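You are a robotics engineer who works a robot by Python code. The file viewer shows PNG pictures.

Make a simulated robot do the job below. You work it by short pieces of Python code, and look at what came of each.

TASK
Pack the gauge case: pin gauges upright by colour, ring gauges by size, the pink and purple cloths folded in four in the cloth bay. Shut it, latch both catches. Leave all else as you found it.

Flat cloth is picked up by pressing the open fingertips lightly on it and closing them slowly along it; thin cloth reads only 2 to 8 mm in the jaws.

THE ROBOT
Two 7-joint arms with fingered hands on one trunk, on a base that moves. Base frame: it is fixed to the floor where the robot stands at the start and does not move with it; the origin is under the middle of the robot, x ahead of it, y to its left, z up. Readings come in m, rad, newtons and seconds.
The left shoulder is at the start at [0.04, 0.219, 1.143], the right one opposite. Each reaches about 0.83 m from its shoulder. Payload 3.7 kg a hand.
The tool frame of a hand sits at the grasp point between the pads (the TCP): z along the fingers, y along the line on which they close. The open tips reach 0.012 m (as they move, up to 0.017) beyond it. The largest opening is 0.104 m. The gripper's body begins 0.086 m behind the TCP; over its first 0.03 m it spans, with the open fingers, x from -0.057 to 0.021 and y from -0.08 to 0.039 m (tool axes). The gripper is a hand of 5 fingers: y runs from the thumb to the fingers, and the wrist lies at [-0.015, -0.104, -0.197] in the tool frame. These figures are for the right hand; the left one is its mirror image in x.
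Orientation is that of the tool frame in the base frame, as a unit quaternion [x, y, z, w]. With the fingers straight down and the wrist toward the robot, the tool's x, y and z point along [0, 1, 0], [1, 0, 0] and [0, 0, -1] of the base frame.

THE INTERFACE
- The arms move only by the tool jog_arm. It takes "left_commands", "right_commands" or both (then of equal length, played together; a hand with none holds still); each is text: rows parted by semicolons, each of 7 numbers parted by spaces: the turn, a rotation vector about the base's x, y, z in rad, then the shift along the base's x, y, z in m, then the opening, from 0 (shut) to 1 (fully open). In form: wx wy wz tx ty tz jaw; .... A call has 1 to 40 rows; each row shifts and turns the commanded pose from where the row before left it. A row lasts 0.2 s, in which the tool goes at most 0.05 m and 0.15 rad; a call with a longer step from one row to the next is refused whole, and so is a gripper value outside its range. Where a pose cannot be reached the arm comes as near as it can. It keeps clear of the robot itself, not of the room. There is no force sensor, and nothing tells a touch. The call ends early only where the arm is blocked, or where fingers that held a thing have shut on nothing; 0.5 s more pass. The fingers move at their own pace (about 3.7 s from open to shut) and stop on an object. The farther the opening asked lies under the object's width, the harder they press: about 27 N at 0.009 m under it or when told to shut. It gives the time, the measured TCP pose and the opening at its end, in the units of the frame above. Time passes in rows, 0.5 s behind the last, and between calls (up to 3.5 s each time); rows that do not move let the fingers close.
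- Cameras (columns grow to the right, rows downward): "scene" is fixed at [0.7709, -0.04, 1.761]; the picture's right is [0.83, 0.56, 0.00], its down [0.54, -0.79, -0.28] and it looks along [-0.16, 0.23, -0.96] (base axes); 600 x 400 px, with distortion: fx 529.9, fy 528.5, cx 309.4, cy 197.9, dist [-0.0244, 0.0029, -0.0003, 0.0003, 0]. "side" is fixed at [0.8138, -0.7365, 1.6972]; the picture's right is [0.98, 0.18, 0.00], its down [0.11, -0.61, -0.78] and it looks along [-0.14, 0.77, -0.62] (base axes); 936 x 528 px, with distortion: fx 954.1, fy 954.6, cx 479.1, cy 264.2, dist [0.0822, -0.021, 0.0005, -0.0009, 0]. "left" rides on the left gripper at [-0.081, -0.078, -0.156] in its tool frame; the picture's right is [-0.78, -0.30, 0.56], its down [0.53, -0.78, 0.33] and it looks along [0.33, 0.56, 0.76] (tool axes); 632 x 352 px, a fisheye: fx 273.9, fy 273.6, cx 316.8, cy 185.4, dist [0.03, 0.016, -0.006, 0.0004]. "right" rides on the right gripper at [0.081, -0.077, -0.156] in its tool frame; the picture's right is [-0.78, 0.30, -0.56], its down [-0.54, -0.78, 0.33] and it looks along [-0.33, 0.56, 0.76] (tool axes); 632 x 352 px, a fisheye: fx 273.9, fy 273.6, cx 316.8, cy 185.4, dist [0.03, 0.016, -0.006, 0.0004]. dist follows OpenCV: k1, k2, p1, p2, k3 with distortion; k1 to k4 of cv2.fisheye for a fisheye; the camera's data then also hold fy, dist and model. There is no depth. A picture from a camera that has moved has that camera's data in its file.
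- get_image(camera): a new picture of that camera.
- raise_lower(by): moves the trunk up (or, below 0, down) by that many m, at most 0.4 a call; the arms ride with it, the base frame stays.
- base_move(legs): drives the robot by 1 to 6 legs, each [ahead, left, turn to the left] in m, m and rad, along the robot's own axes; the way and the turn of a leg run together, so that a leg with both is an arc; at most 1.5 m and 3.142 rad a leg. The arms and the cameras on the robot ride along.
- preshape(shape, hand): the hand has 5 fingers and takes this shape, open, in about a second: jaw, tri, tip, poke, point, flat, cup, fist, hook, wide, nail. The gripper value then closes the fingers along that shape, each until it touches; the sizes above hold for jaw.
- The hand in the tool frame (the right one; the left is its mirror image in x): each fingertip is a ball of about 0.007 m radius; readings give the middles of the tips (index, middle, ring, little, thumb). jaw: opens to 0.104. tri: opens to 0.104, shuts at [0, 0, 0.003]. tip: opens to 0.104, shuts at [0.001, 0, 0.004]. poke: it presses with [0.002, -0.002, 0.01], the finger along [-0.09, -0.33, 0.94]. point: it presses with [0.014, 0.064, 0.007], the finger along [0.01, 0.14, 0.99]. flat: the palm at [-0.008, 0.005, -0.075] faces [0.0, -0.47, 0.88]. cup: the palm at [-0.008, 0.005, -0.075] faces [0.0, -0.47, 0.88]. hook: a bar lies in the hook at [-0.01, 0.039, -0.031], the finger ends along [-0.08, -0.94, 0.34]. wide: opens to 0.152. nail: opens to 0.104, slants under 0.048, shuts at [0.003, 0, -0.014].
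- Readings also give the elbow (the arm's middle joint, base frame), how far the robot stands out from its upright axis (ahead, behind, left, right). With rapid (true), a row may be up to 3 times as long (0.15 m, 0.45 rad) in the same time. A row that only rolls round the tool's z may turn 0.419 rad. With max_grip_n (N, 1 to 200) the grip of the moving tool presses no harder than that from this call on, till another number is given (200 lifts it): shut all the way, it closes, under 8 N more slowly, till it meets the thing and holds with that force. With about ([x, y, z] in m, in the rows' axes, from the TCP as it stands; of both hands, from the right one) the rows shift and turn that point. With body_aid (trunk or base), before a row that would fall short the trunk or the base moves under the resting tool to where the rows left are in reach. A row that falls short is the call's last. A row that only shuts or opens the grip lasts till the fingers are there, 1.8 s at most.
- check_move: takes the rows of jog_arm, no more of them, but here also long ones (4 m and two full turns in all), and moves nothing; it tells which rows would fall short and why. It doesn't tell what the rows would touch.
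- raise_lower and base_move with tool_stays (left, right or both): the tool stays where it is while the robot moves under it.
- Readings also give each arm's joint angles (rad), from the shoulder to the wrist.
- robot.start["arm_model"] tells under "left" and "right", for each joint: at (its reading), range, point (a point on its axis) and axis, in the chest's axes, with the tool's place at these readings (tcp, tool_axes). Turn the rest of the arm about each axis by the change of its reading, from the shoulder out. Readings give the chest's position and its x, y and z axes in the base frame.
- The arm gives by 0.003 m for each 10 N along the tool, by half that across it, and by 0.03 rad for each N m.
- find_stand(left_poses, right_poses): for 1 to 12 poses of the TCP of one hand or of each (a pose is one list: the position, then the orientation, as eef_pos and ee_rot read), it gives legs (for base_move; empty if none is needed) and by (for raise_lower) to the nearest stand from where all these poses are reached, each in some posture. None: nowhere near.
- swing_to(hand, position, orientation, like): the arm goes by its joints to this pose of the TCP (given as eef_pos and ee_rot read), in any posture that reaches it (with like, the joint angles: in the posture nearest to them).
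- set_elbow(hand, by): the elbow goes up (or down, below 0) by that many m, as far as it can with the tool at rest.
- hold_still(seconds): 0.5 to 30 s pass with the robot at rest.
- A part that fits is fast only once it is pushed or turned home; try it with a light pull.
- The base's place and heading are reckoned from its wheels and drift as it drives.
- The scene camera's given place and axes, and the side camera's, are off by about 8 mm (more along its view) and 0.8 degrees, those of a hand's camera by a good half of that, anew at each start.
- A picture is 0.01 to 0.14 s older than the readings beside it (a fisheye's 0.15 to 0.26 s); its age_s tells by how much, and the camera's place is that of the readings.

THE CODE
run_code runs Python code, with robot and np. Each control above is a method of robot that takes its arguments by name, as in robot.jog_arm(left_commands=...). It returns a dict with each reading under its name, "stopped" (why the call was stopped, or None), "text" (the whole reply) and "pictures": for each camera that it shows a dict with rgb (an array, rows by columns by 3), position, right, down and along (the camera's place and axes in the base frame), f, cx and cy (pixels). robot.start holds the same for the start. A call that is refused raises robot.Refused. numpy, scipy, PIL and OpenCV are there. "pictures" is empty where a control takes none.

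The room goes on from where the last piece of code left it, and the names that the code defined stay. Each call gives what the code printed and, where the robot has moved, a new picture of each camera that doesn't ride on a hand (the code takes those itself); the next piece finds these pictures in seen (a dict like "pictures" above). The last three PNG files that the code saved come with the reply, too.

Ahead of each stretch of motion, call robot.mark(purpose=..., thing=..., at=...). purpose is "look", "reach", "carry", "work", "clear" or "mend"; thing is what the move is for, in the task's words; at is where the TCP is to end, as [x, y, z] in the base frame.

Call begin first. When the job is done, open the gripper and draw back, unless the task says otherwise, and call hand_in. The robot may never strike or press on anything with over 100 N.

Request:
begin()

```text
The code runs in /workdir/runs/start0.
time: 0.0
left_eef_pos: [0.5337, 0.2978, 1.0314]
left_ee_rot: [0.707, 0.707, -0.002, -0.004]
left_width: 0.1036
left_shape: jaw
left_fingertips: [[-0.006, 0.058, 0.0033], [0.0109, 0.0587, 0.0038], [0.0282, 0.0605, 0.0002], [0.043, 0.0566, -0.0187], [-0.0003, -0.0584, 0.0029]]
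left_joint angles: [1.087, 0.862, -0.579, 1.81, 0.955, -1.698, 0.559]
left_elbow: [0.2379, 0.453, 1.0579]
right_eef_pos: [0.4953, -0.1405, 1.045]
right_ee_rot: [0.706, 0.708, -0.004, -0.004]
right_width: 0.1037
right_shape: jaw
right_fingertips: [[0.0056, 0.0583, 0.0034], [-0.0116, 0.0593, 0.0043], [-0.0278, 0.0595, 0.0006], [-0.0431, 0.0572, -0.0191], [-0.0004, -0.0594, 0.0023]]
right_joint angles: [1.433, 0.675, -1.045, 1.974, -2.117, 1.766, -2.059]
right_elbow: [0.297, -0.4041, 1.1171]
trunk travel left (down, up): [-0.38, 0.091]
robot x, y, heading: [0.0011, 0.0007, -0.0]
stands out: [0.61, 0.36, 0.53, 0.48]
chest position: [0.0027, 0.0005, 1.1425]
chest axes: [[1.0, 0.0, -0.0023], [0.0, 1.0, -0.0006], [0.0023, 0.0006, 1.0]]
at 0 s; pictures: scene, side
```

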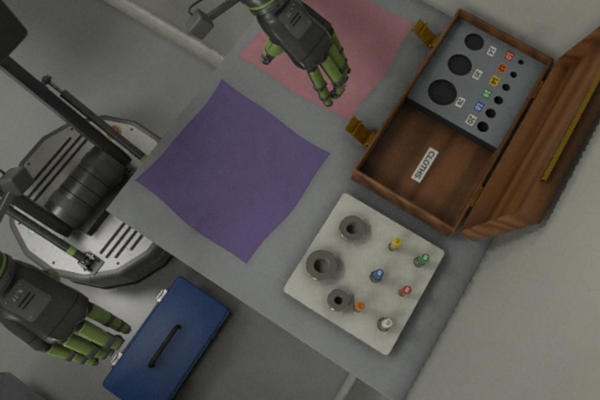

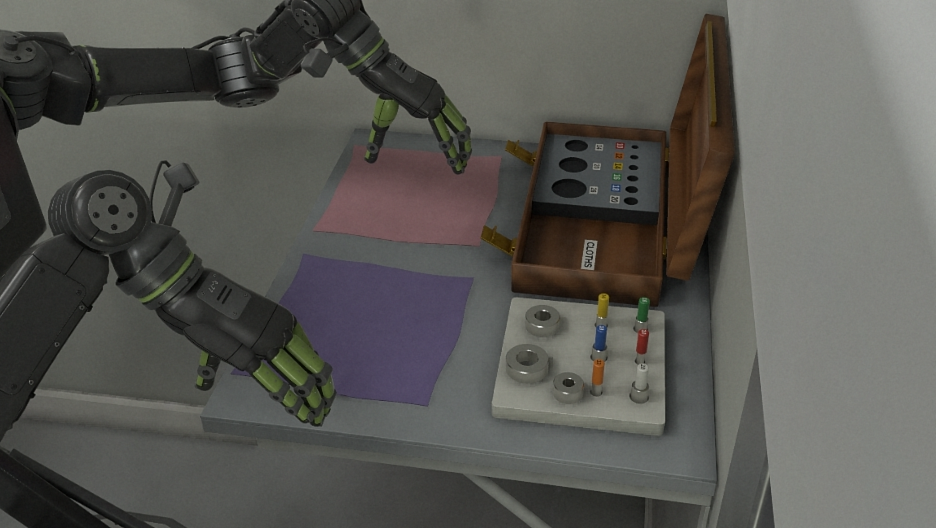

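```python
from PIL import Image
import cv2, json
print({k:(v if k not in('pictures','text') else None) for k,v in robot.start.items()})
P={}
for c in ['scene','side','left','right']:
    r=robot.get_image(camera=c)
    p=r['pictures'][c]; P[c]=p
    print(c,{k:v for k,v in p.items() if k!='rgb'})
def save(p,name,s=2,box=None):
    im=Image.fromarray(p['rgb'] if isinstance(p,dict) else p)
    if box: im=im.crop(box)
    im=im.resize((int(im.width*s),int(im.height*s)),Image.LANCZOS); im.save(name)
save(P['scene'],'scene.png',3)
save(P['left'],'left.png',2.5)
save(P['right'],'right.png',2.5)
```

```text
{'stopped': None, 'text': None, 'time': 0.0, 'left_eef_pos': [0.5337, 0.2978, 1.0314], 'left_ee_rot': [0.707, 0.707, -0.002, -0.004], 'left_width': 0.1036, 'left_shape': 'jaw', 'left_fingertips': [[-0.006, 0.058, 0.0033], [0.0109, 0.0587, 0.0038], [0.0282, 0.0605, 0.0002], [0.043, 0.0566, -0.0187], [-0.0003, -0.0584, 0.0029]], 'left_joint angles': [1.087, 0.862, -0.579, 1.81, 0.955, -1.698, 0.559], 'left_elbow': [0.2379, 0.453, 1.0579], 'right_eef_pos': [0.4953, -0.1405, 1.045], 'right_ee_rot': [0.706, 0.708, -0.004, -0.004], 'right_width': 0.1037, 'right_shape': 'jaw', 'right_fingertips': [[0.0056, 0.0583, 0.0034], [-0.0116, 0.0593, 0.0043], [-0.0278, 0.0595, 0.0006], [-0.0431, 0.0572, -0.0191], [-0.0004, -0.0594, 0.0023]], 'right_joint angles': [1.433, 0.675, -1.045, 1.974, -2.117, 1.766, -2.059], 'right_elbow': [0.297, -0.4041, 1.1171], 'trunk travel left (down, up)': [-0.38, 0.091], 'robot x, y, heading': [0.0011, 0.0007, -0.0], 'stands out': [0.61, 0.36, 0.53, 0.48], 'chest position': [0.0027, 0.0005, 1.1425], 'chest axes': [[1.0, 0.0, -0.0023], [0.0, 1.0, -0.0006], [0.0023, 0.0006, 1.0]], 'pictures': None, 'arm_model': {'left': {'at': [1.08717, 0.86289, -0.58032, 1.8106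, 0.954, -1.69821, 0.55868], 'range': [[-1.15192, 2.96706], [-0.40143, 2.56563], [-2.56563, 2.56563], [0.03491, 2.51327], [-2.86234, 2.86234], [-2.00713, 2.00713], [-3.00197, 3.00197]], 'point': [[0.0374, 0.15, 0.0008], [0.0374, 0.2185, 0.0008], [0.0922, 0.2908, -0.0278], [0.2353, 0.4524, -0.0836], [0.3061, 0.4161, -0.0302], [0.4251, 0.3112, 0.09], [0.4581, 0.3113, 0.046]], 'axis': [[0.0, -1.0, -0.0006], [0.4629, -0.0005, 0.8864], [-0.5764, -0.7599, 0.3006], [0.3094, -0.5434, -0.7804], [-0.5978, 0.5271, -0.604], [-0.4243, -0.8473, -0.3194], [-0.5987, -0.0021, 0.8009]], 'slides': [False, False, False, False, False, False, False], 'tcp': [0.5288, 0.2967, -0.1076], 'tool_axes': [[-0.0003, 1.0, 0.0024], [1.0, 0.0003, -0.0038], [-0.0038, 0.0024, -1.0]]}, 'right': {'at': [1.43326, 0.67492, -1.04632, 1.97449, -2.11726, 1.7661, -2.05879], 'range': [[-1.15192, 2.96706], [-0.40143, 2.56563], [-2.56563, 2.56563], [0.03491, 2.51327], [-2.86234, 2.86234], [-2.00713, 2.00713], [-3.00197, 3.00197]], 'point': [[0.0374, -0.1513, 0.0006], [0.0374, -0.2198, 0.0006], [0.111, -0.2792, -0.0095], [0.2948, -0.4044, -0.0245], [0.3373, -0.3294, 0.0173], [0.3873, -0.1569, 0.1031], [0.4201, -0.1567, 0.059]], 'axis': [[0.0, -1.0, -0.0006], [-0.1349, 0.0005, -0.9909], [0.7736, -0.6248, -0.1056], [-0.1933, -0.3915, 0.8997], [0.2511, 0.8667, 0.4311], [-0.7099, 0.4676, -0.5267], [0.5968, 0.0022, -0.8024]], 'slides': [False, False, False, False, False, False, False], 'tcp': [0.4905, -0.1414, -0.0948], 'tool_axes': [[-0.0024, 1.0, 0.001], [1.0, 0.0024, -0.0063], [-0.0063, 0.001, -1.0]]}}}
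scene {'position': array([ 0.7709, -0.04  ,  1.761 ]), 'right': array([0.828 , 0.5608, 0.    ]), 'down': array([ 0.5378, -0.794 , -0.2835]), 'along': array([-0.159 ,  0.2347, -0.959 ]), 'f': 529.9, 'cx': 309.4, 'cy': 197.9, 'fy': 528.5, 'dist': array([-0.0244,  0.0029, -0.0003,  0.0003,  0.    ]), 'model': 'radial', 'age_s': 0.101}
side {'position': array([ 0.8138, -0.7365,  1.6972]), 'right': array([0.9838, 0.1795, 0.    ]), 'down': array([ 0.1114, -0.6107, -0.784 ]), 'along': array([-0.1407,  0.7713, -0.6208]), 'f': 954.1, 'cx': 479.1, 'cy': 264.2, 'fy': 954.6, 'dist': array([ 0.0822, -0.021 ,  0.0005, -0.0009,  0.    ]), 'model': 'radial', 'age_s': 0.049}
left {'position': array([0.4565, 0.2166, 1.1871]), 'right': array([-0.3001, -0.7753, -0.5557]), 'down': array([-0.7802,  0.5347, -0.3245]), 'along': array([ 0.5488,  0.3362, -0.7654]), 'f': 273.9, 'cx': 316.8, 'cy': 185.4, 'fy': 273.6, 'dist': array([ 0.03  ,  0.016 , -0.006 ,  0.0004]), 'model': 'fisheye', 'age_s': 0.184}
right {'position': array([ 0.4195, -0.0597,  1.2014]), 'right': array([ 0.3046, -0.7756,  0.5529]), 'down': array([-0.7788, -0.537 , -0.3242]), 'along': array([ 0.5483, -0.3319, -0.7676]), 'f': 273.9, 'cx': 316.8, 'cy': 185.4, 'fy': 273.6, 'dist': array([ 0.03  ,  0.016 , -0.006 ,  0.0004]), 'model': 'fisheye', 'age_s': 0.209}
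at 0 s; pictures: scene.png, left.png, right.png
```

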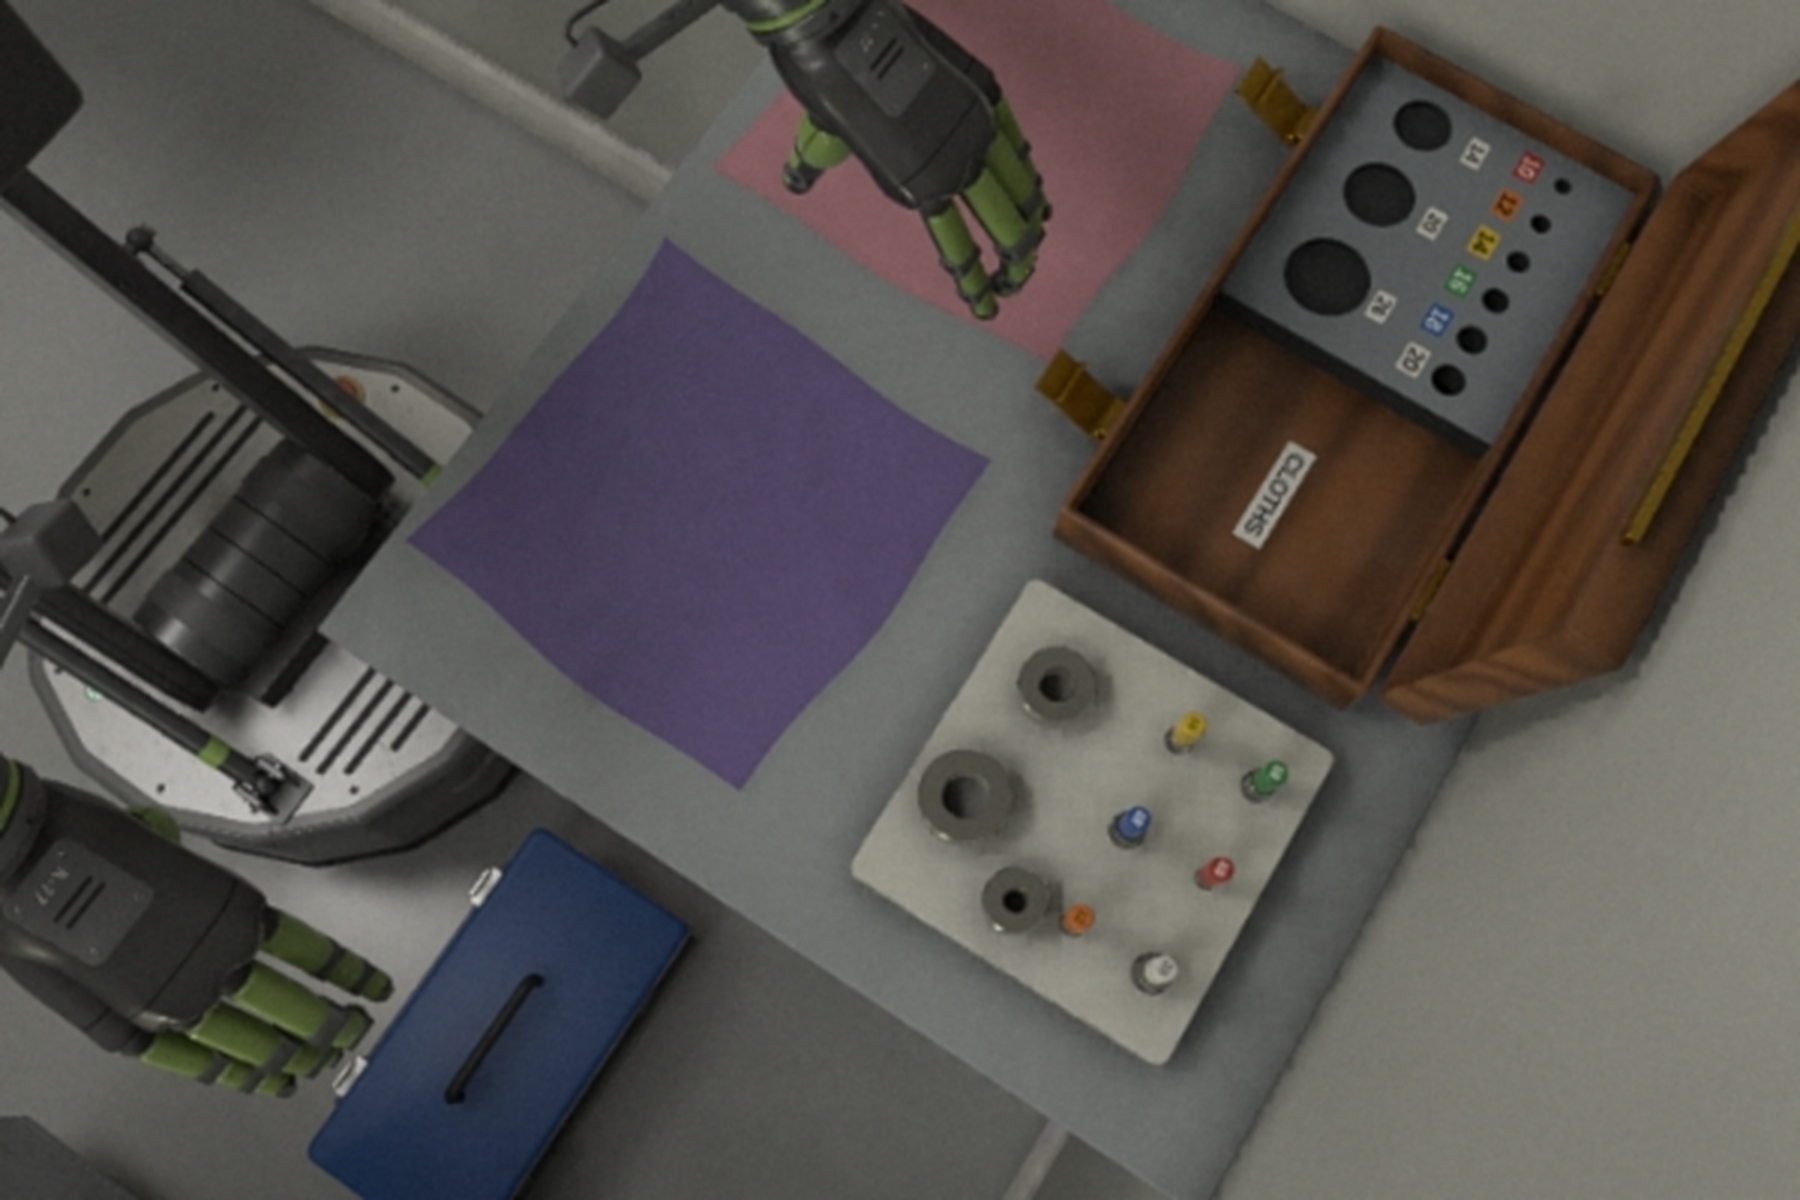

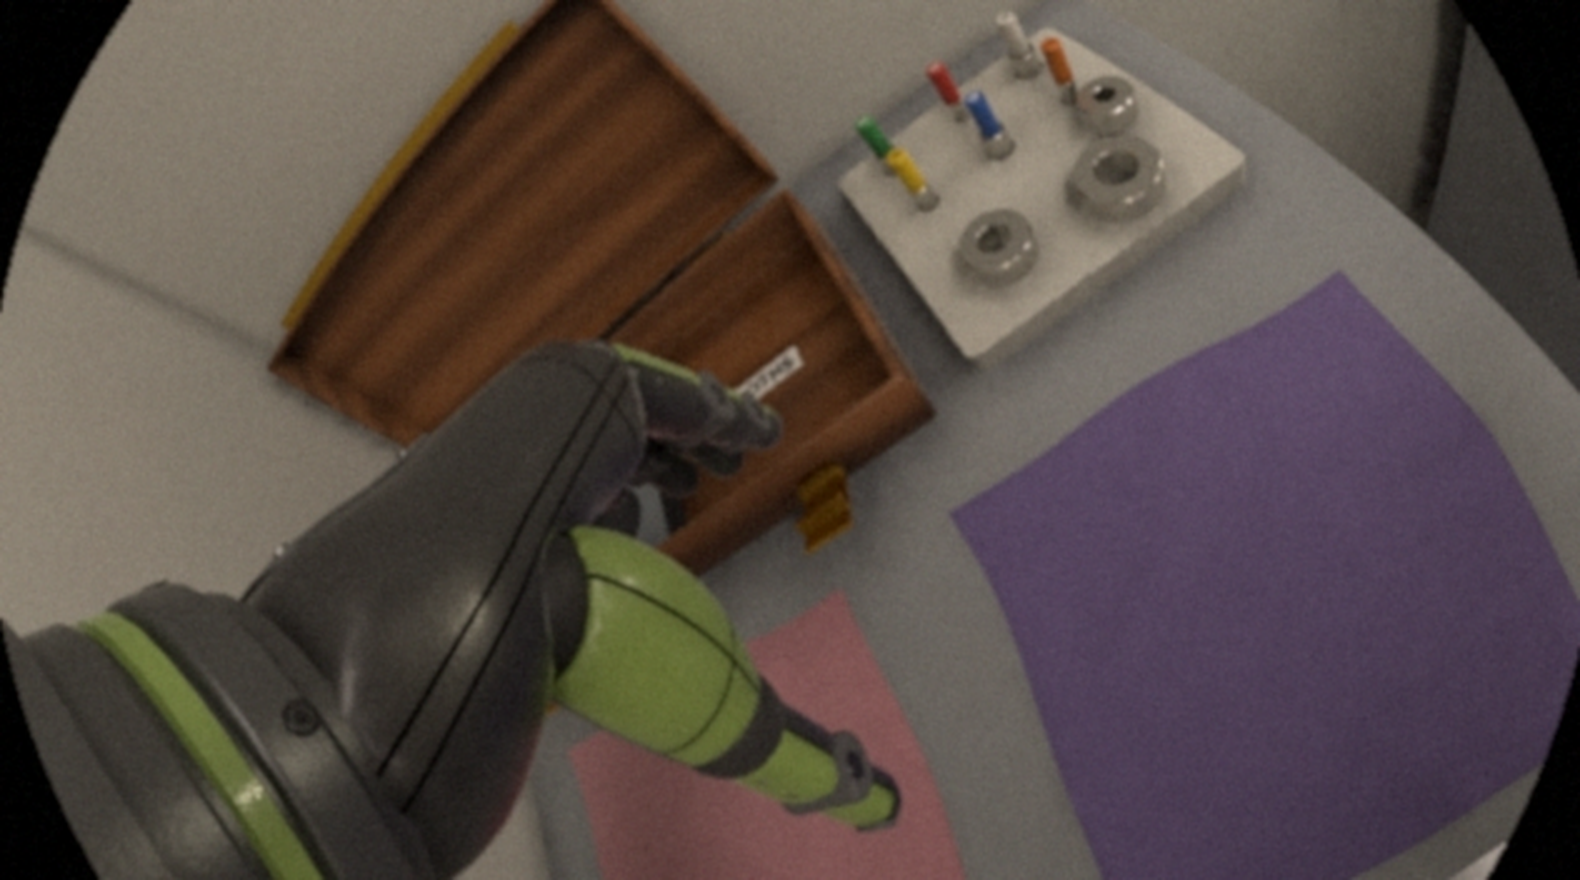

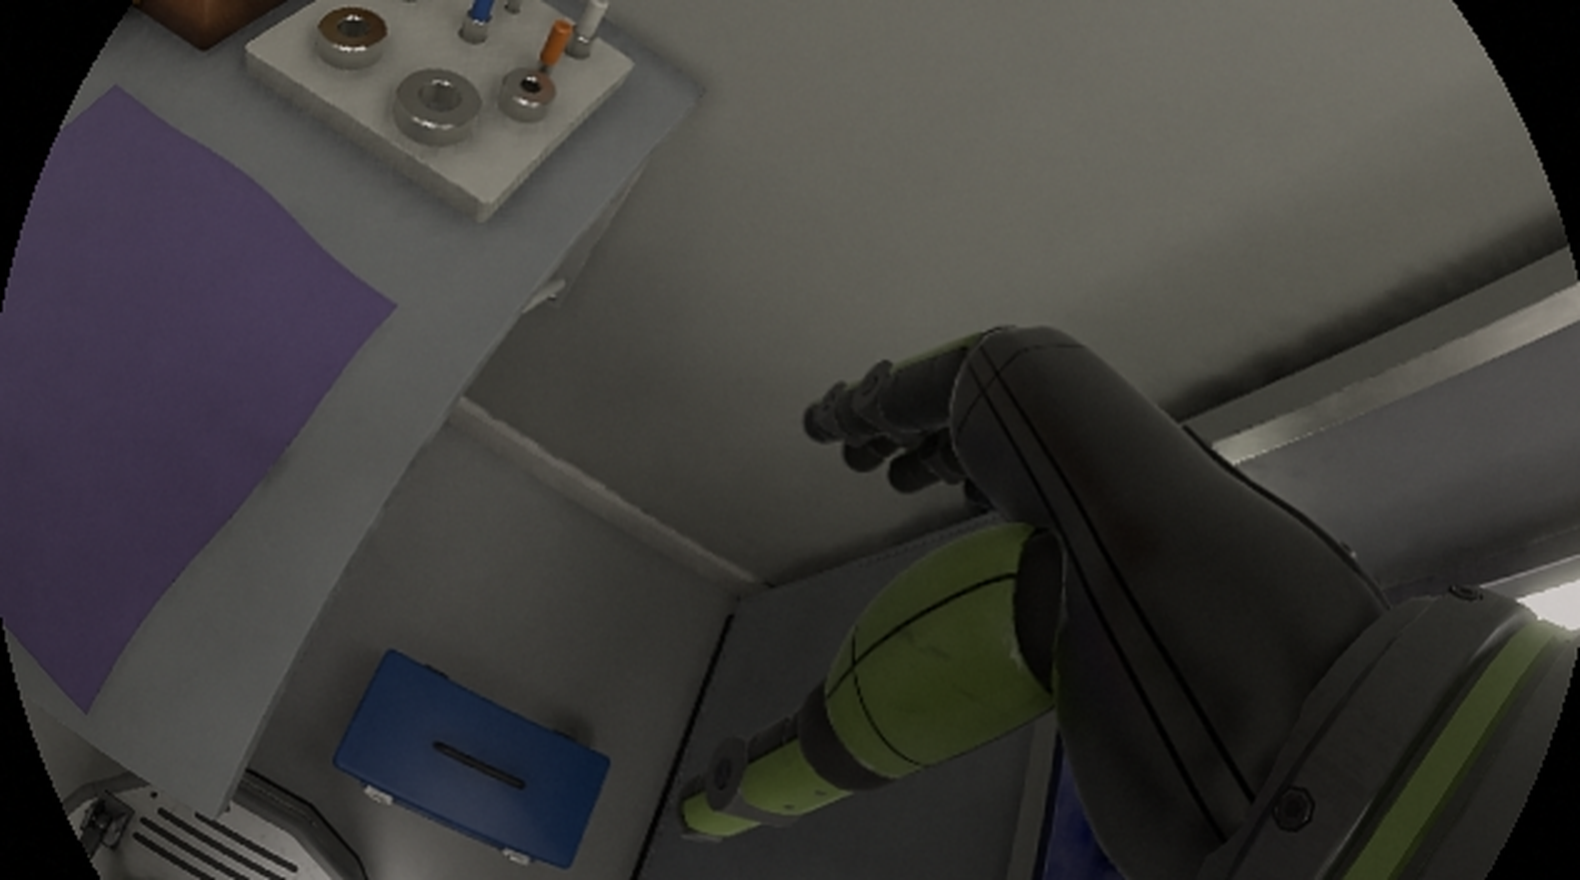

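```python
from scipy.spatial.transform import Rotation as Rot
import copy
def grab(c,n=6):
    acc=None
    for i in range(n):
        p=robot.get_image(camera=c)['pictures'][c]
        acc=p['rgb'].astype(float) if acc is None else acc+p['rgb']
    p=dict(p); p['rgb']=np.clip(acc/n+0.5,0,255).astype(np.uint8); p['name']=c
    return p
def Kmat(p): return np.array([[p['f'],0,p['cx']],[0,p.get('fy',p['f']),p['cy']],[0,0,1.]])
def Rmat(p):
    R=np.array([p['right'],p['down'],p['along']],float)
    u,s,vt=np.linalg.svd(R); return u@vt
def proj(p,X):
    X=np.atleast_2d(np.array(X,float)); Xc=(X-p['position'])@Rmat(p).T
    if p['model']=='fisheye':
        r=np.hypot(Xc[:,0],Xc[:,1]); th=np.arctan2(r,Xc[:,2]); k=p['dist']
        td=th*(1+k[0]*th**2+k[1]*th**4+k[2]*th**6+k[3]*th**8)
        s=td/np.maximum(r,1e-9)
        return np.c_[p['f']*s*Xc[:,0]+p['cx'],p['fy']*s*Xc[:,1]+p['cy']]
    uv,_=cv2.projectPoints(Xc.reshape(-1,1,3),np.zeros(3),np.zeros(3),Kmat(p),np.array(p['dist'],float))
    return uv.reshape(-1,2)
def ray(p,uv):
    uv=np.array(uv,float).reshape(-1,2)
    if p['model']=='fisheye':
        x=(uv[:,0]-p['cx'])/p['f']; y=(uv[:,1]-p['cy'])/p['fy']; td=np.hypot(x,y); th=td.copy(); k=p['dist']
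        for i in range(20):
            f=th*(1+k[0]*th**2+k[1]*th**4+k[2]*th**6+k[3]*th**8)-td
            th-=f/(1+3*k[0]*th**2+5*k[1]*th**4+7*k[2]*th**6+9*k[3]*th**8)
        d=np.c_[np.sin(th)*x/np.maximum(td,1e-9),np.sin(th)*y/np.maximum(td,1e-9),np.cos(th)]
    else:
        n=cv2.undistortPoints(uv.reshape(-1,1,2),Kmat(p),np.array(p['dist'],float)).reshape(-1,2)
        d=np.c_[n,np.ones(len(n))]; d/=np.linalg.norm(d,axis=1)[:,None]
    d=d@Rmat(p)
    return d[0] if len(d)==1 else d
def onz(p,uv,z):
    d=ray(p,uv); o=np.array(p['position'])
    if d.ndim==1: return o+d*(z-o[2])/d[2]
    return o+d*((z-o[2])/d[:,2])[:,None]
def tri(obs):
    A=np.zeros((3,3)); b=np.zeros(3)
    for p,uv in obs:
        d=ray(p,uv); M=np.eye(3)-np.outer(d,d); A+=M; b+=M@np.array(p['position'])
    X=np.linalg.solve(A,b)
    return X,[np.round(proj(p,X)[0]-np.array(uv),1) for p,uv in obs]
from PIL import ImageDraw
def crop(p,name,box,s=6,gain=1.0,pts=None,grid=10,lines=None):
    rgb=np.clip(p['rgb'].astype(float)*gain,0,255).astype(np.uint8)
    im=Image.fromarray(rgb).crop(box); im=im.resize((int(im.width*s),int(im.height*s)),Image.BICUBIC)
    d=ImageDraw.Draw(im)
    T=lambda u,v:((u-box[0]+0.5)*s,(v-box[1]+0.5)*s)
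    if grid:
        for u in range((box[0]//grid+1)*grid,box[2],grid):
            x,_=T(u,0); d.line([(x,0),(x,8)],fill=(255,255,0)); 
            if u%(2*grid)==0: d.text((x-8,10),str(u),fill=(255,255,0))
        for v in range((box[1]//grid+1)*grid,box[3],grid):
            _,y=T(0,v); d.line([(0,y),(8,y)],fill=(255,255,0)); 
            if v%(2*grid)==0: d.text((10,y-5),str(v),fill=(255,255,0))
    if pts is not None:
        for u,v in pts:
            x,y=T(u,v); d.line([(x-4,y),(x+4,y)],fill=(0,255,255)); d.line([(x,y-4),(x,y+4)],fill=(0,255,255))
    if lines is not None:
        for L in lines:
            d.line([T(u,v) for u,v in L],fill=(0,255,255))
    if name: im.save(name)
    return im
np.set_printoptions(precision=4,suppress=True,linewidth=160)
P0={c:grab(c,8) for c in ['scene','side','left','right']}
print(robot.get_image(camera='scene').get('time'))
crop(P0['side'],'a.png',(470,0,770,320),4,1.5)
crop(P0['side'],'b.png',(480,280,690,450),7,1.3)
crop(P0['scene'],'c.png',(330,0,600,250),5,1.5)
```

```text
None
at 0 s; pictures: a.png, b.png, c.png
```

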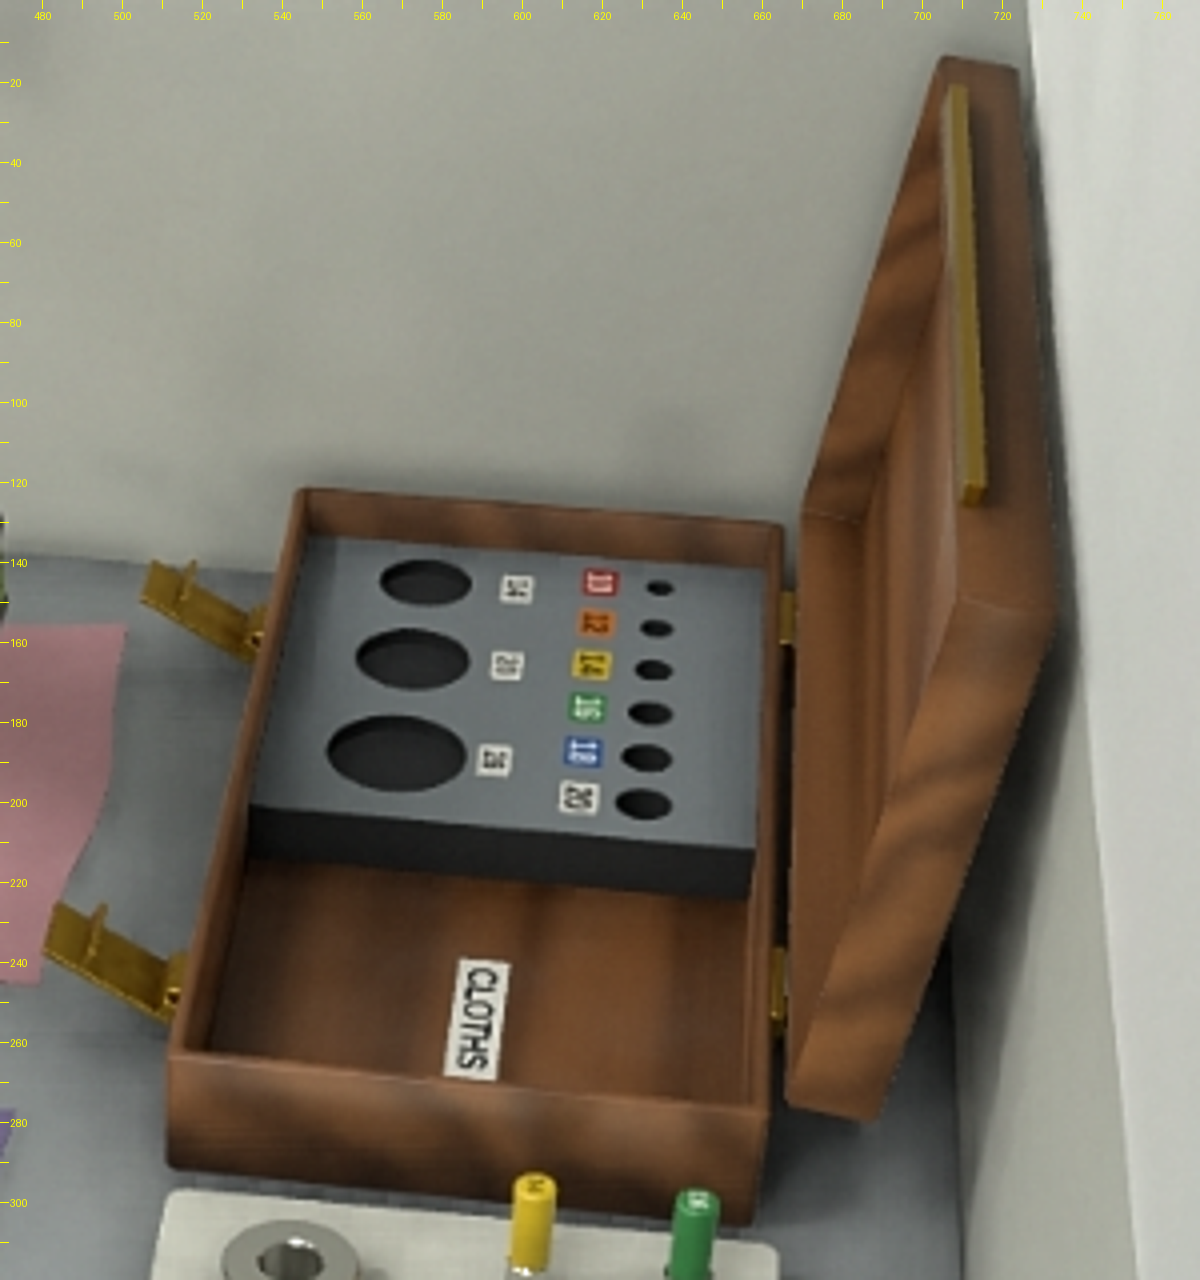

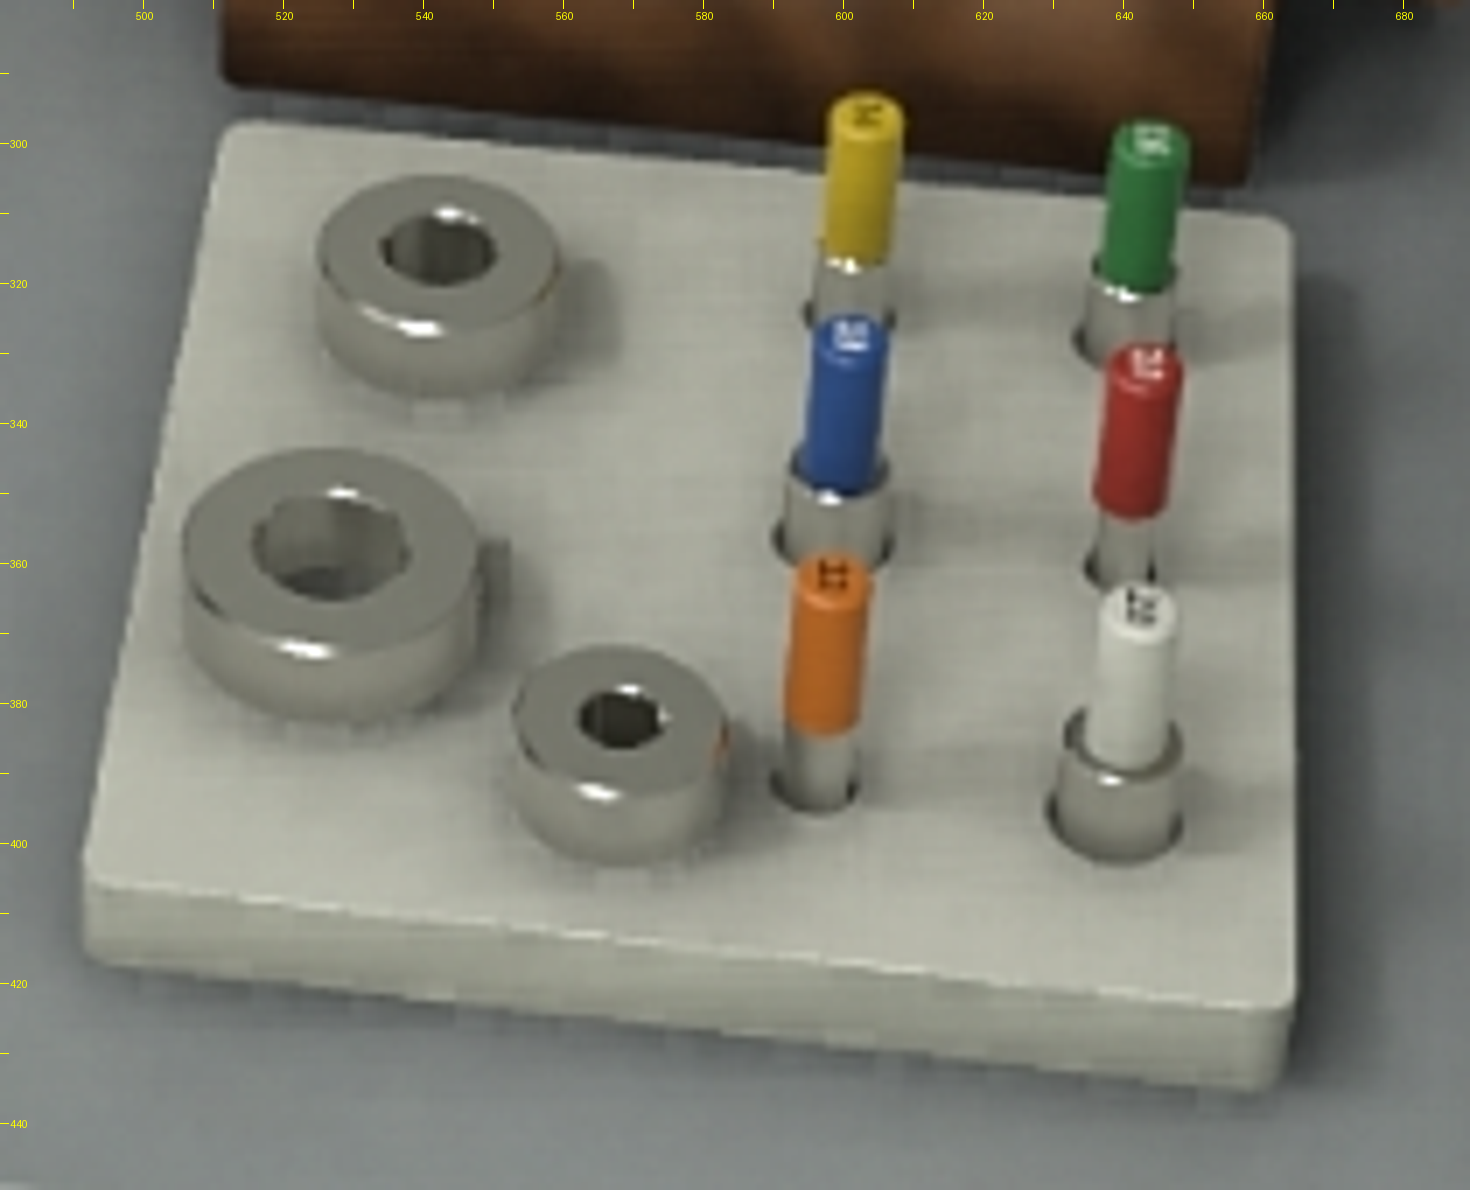

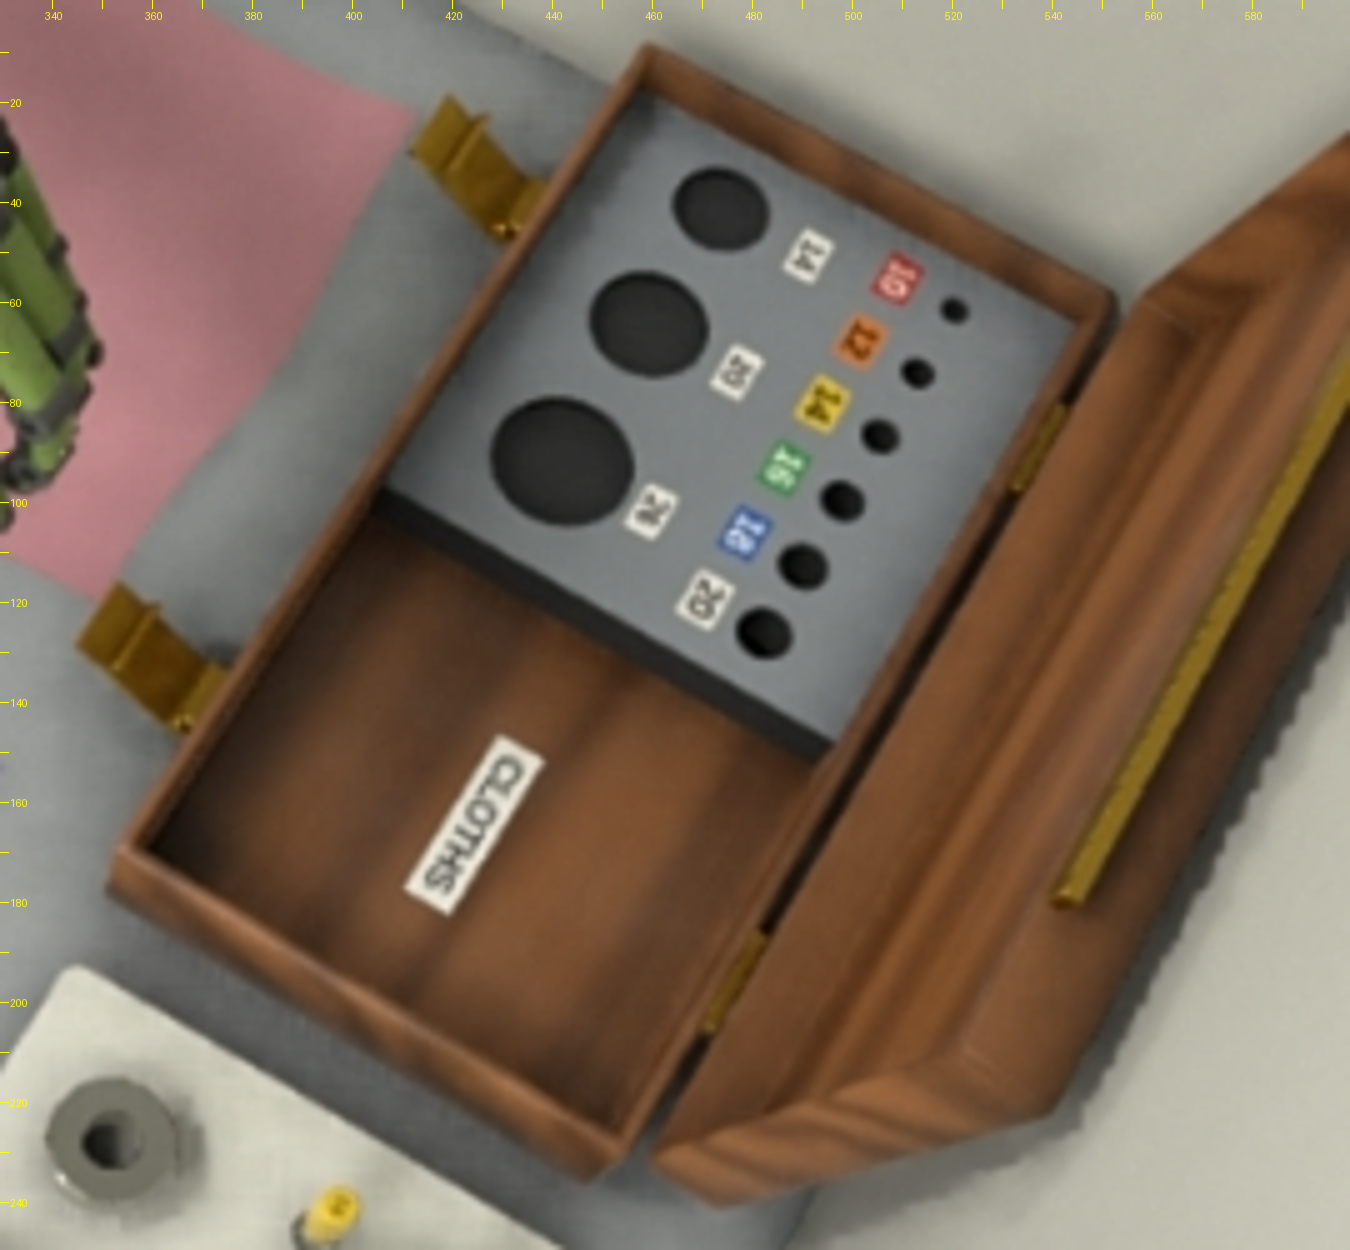

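```python
crop(P0['scene'],'a.png',(275,185,455,365),8,1.3)
crop(P0['left'],'b.png',(320,0,510,160),8,1.3)
crop(P0['right'],'c.png',(30,0,290,135),6,1.5)
```

```text
at 0 s; pictures: a.png, b.png, c.png
```

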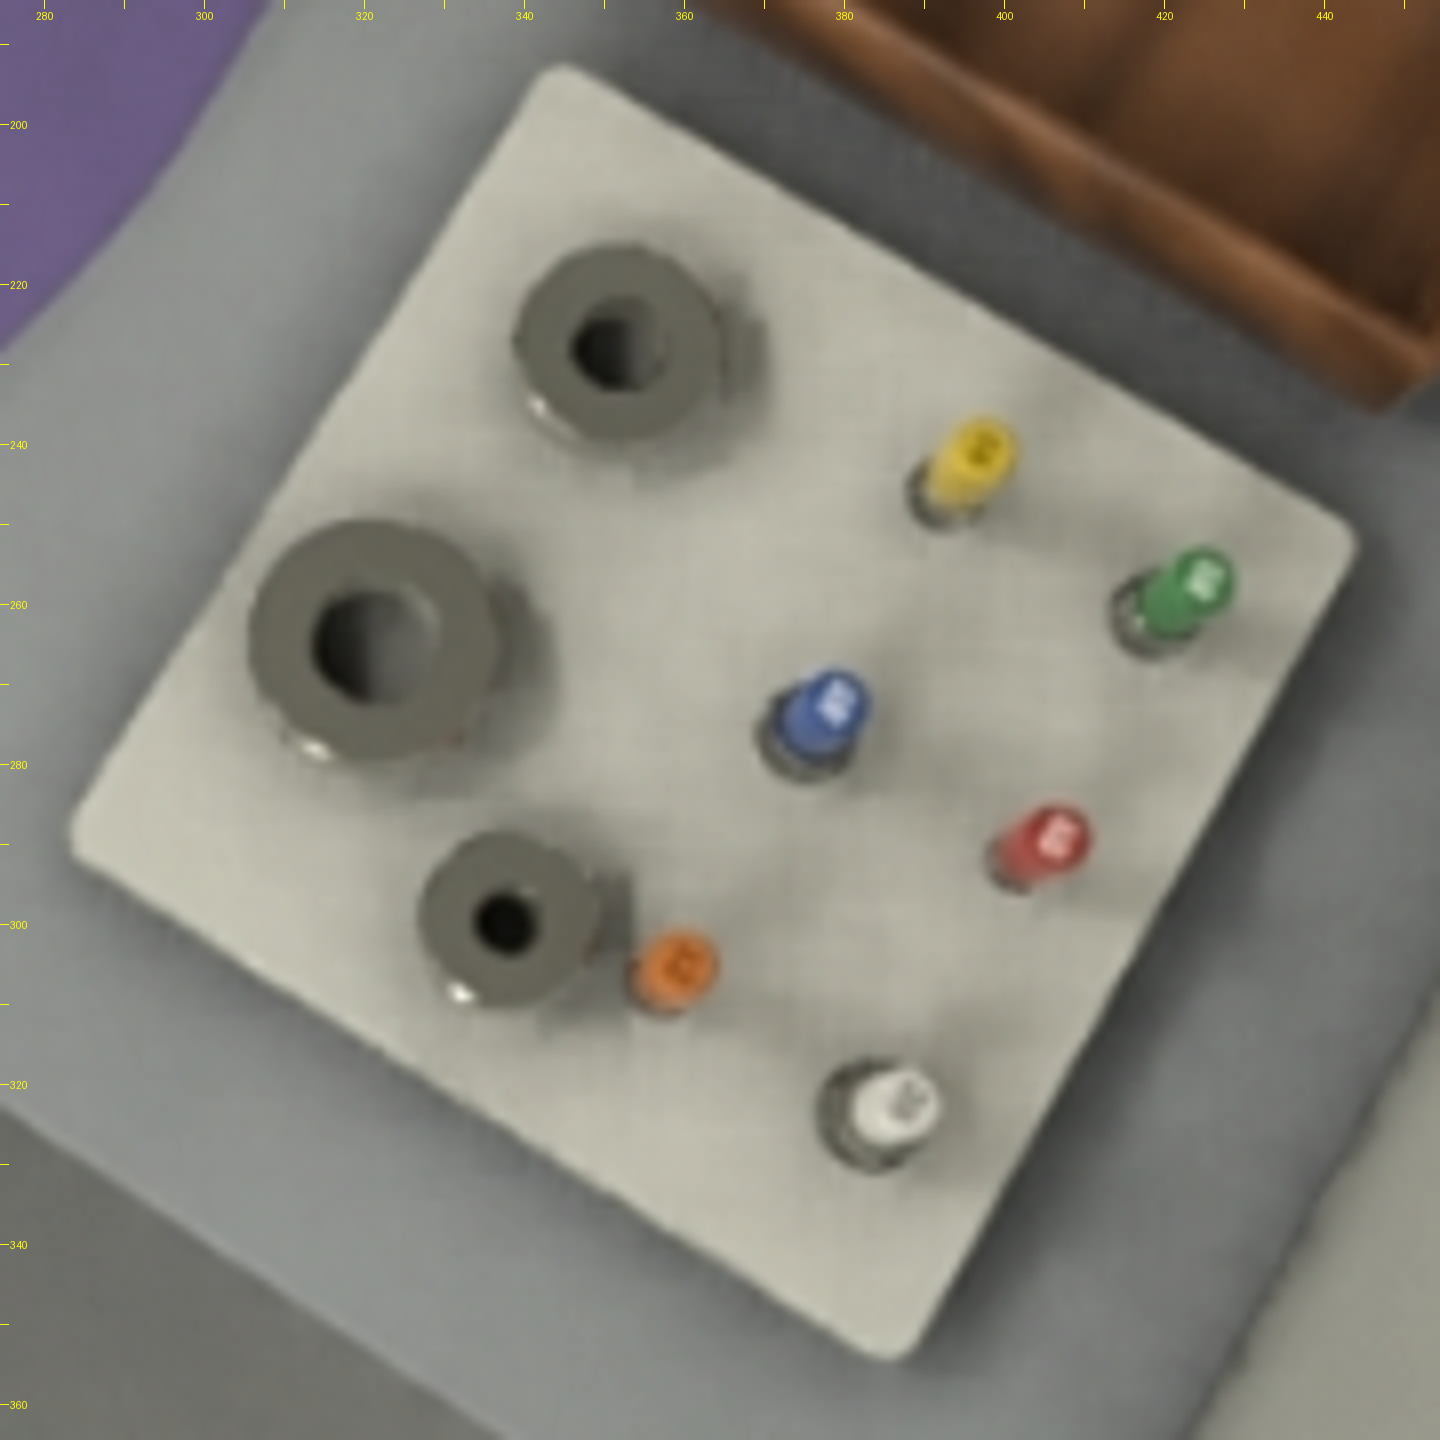

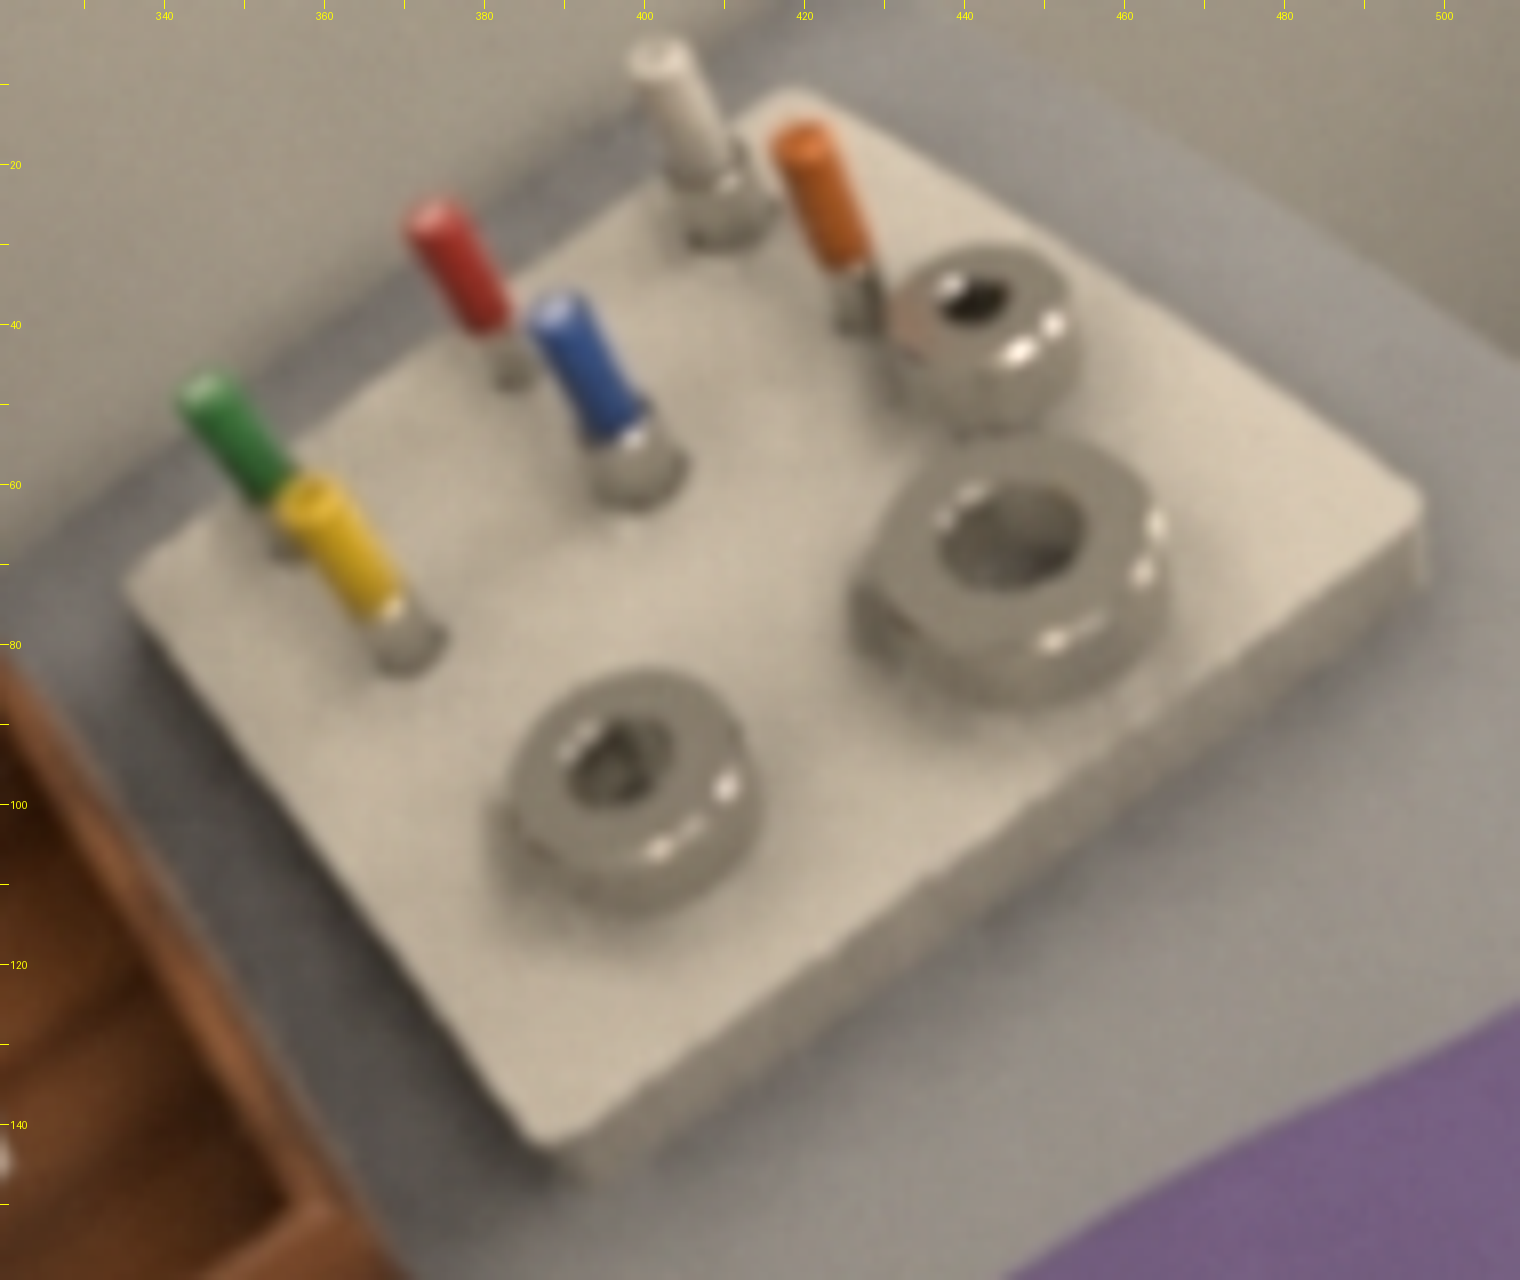

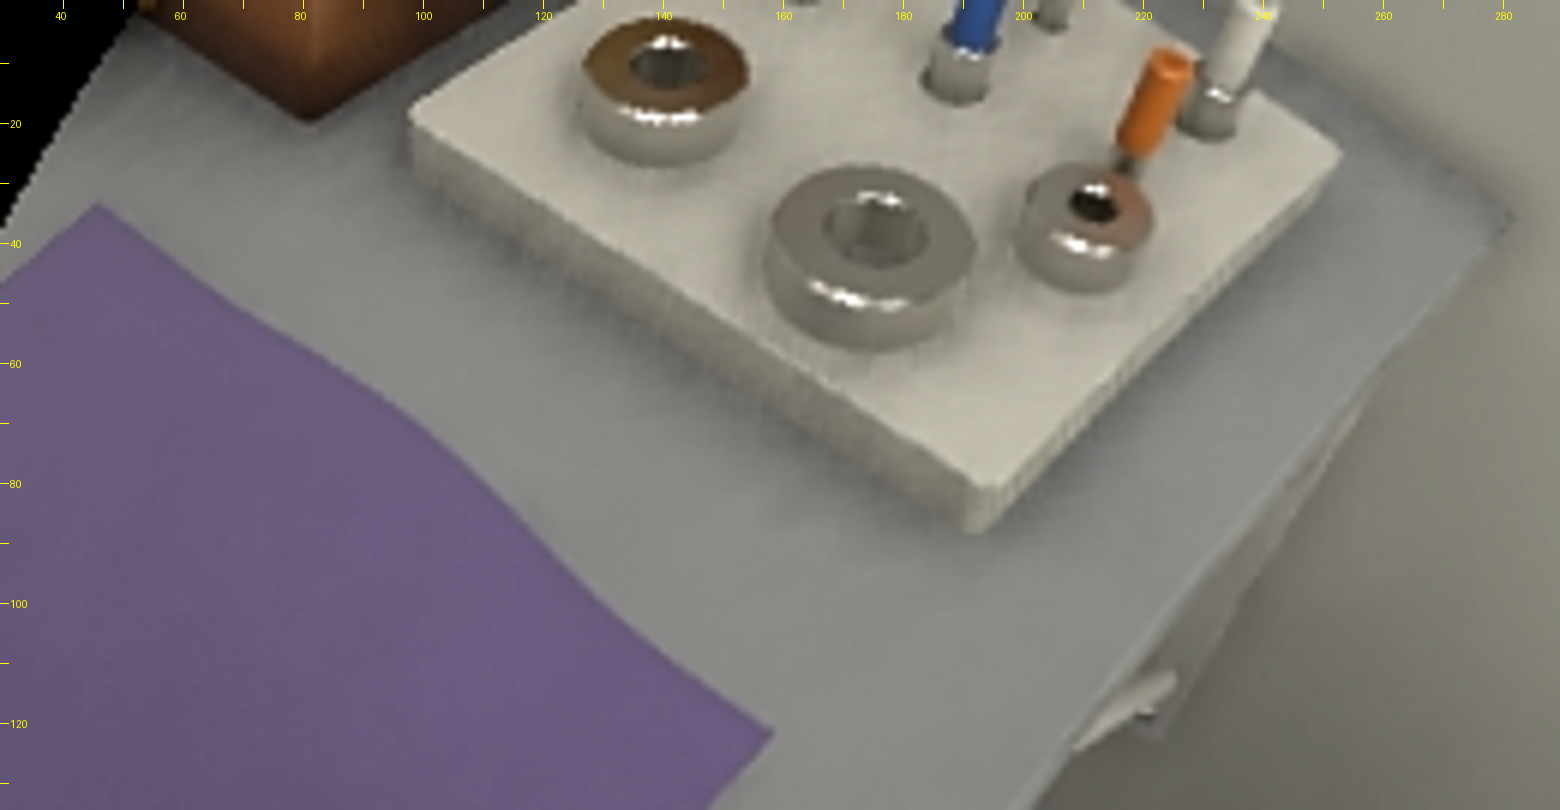

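```python
crop(P0['side'],'a.png',(180,230,490,450),5,1.5)
crop(P0['side'],'b.png',(300,90,530,260),7,1.5)
crop(P0['scene'],'c.png',(0,0,420,400),4,1.5)
```

```text
at 0 s; pictures: a.png, b.png, c.png
```

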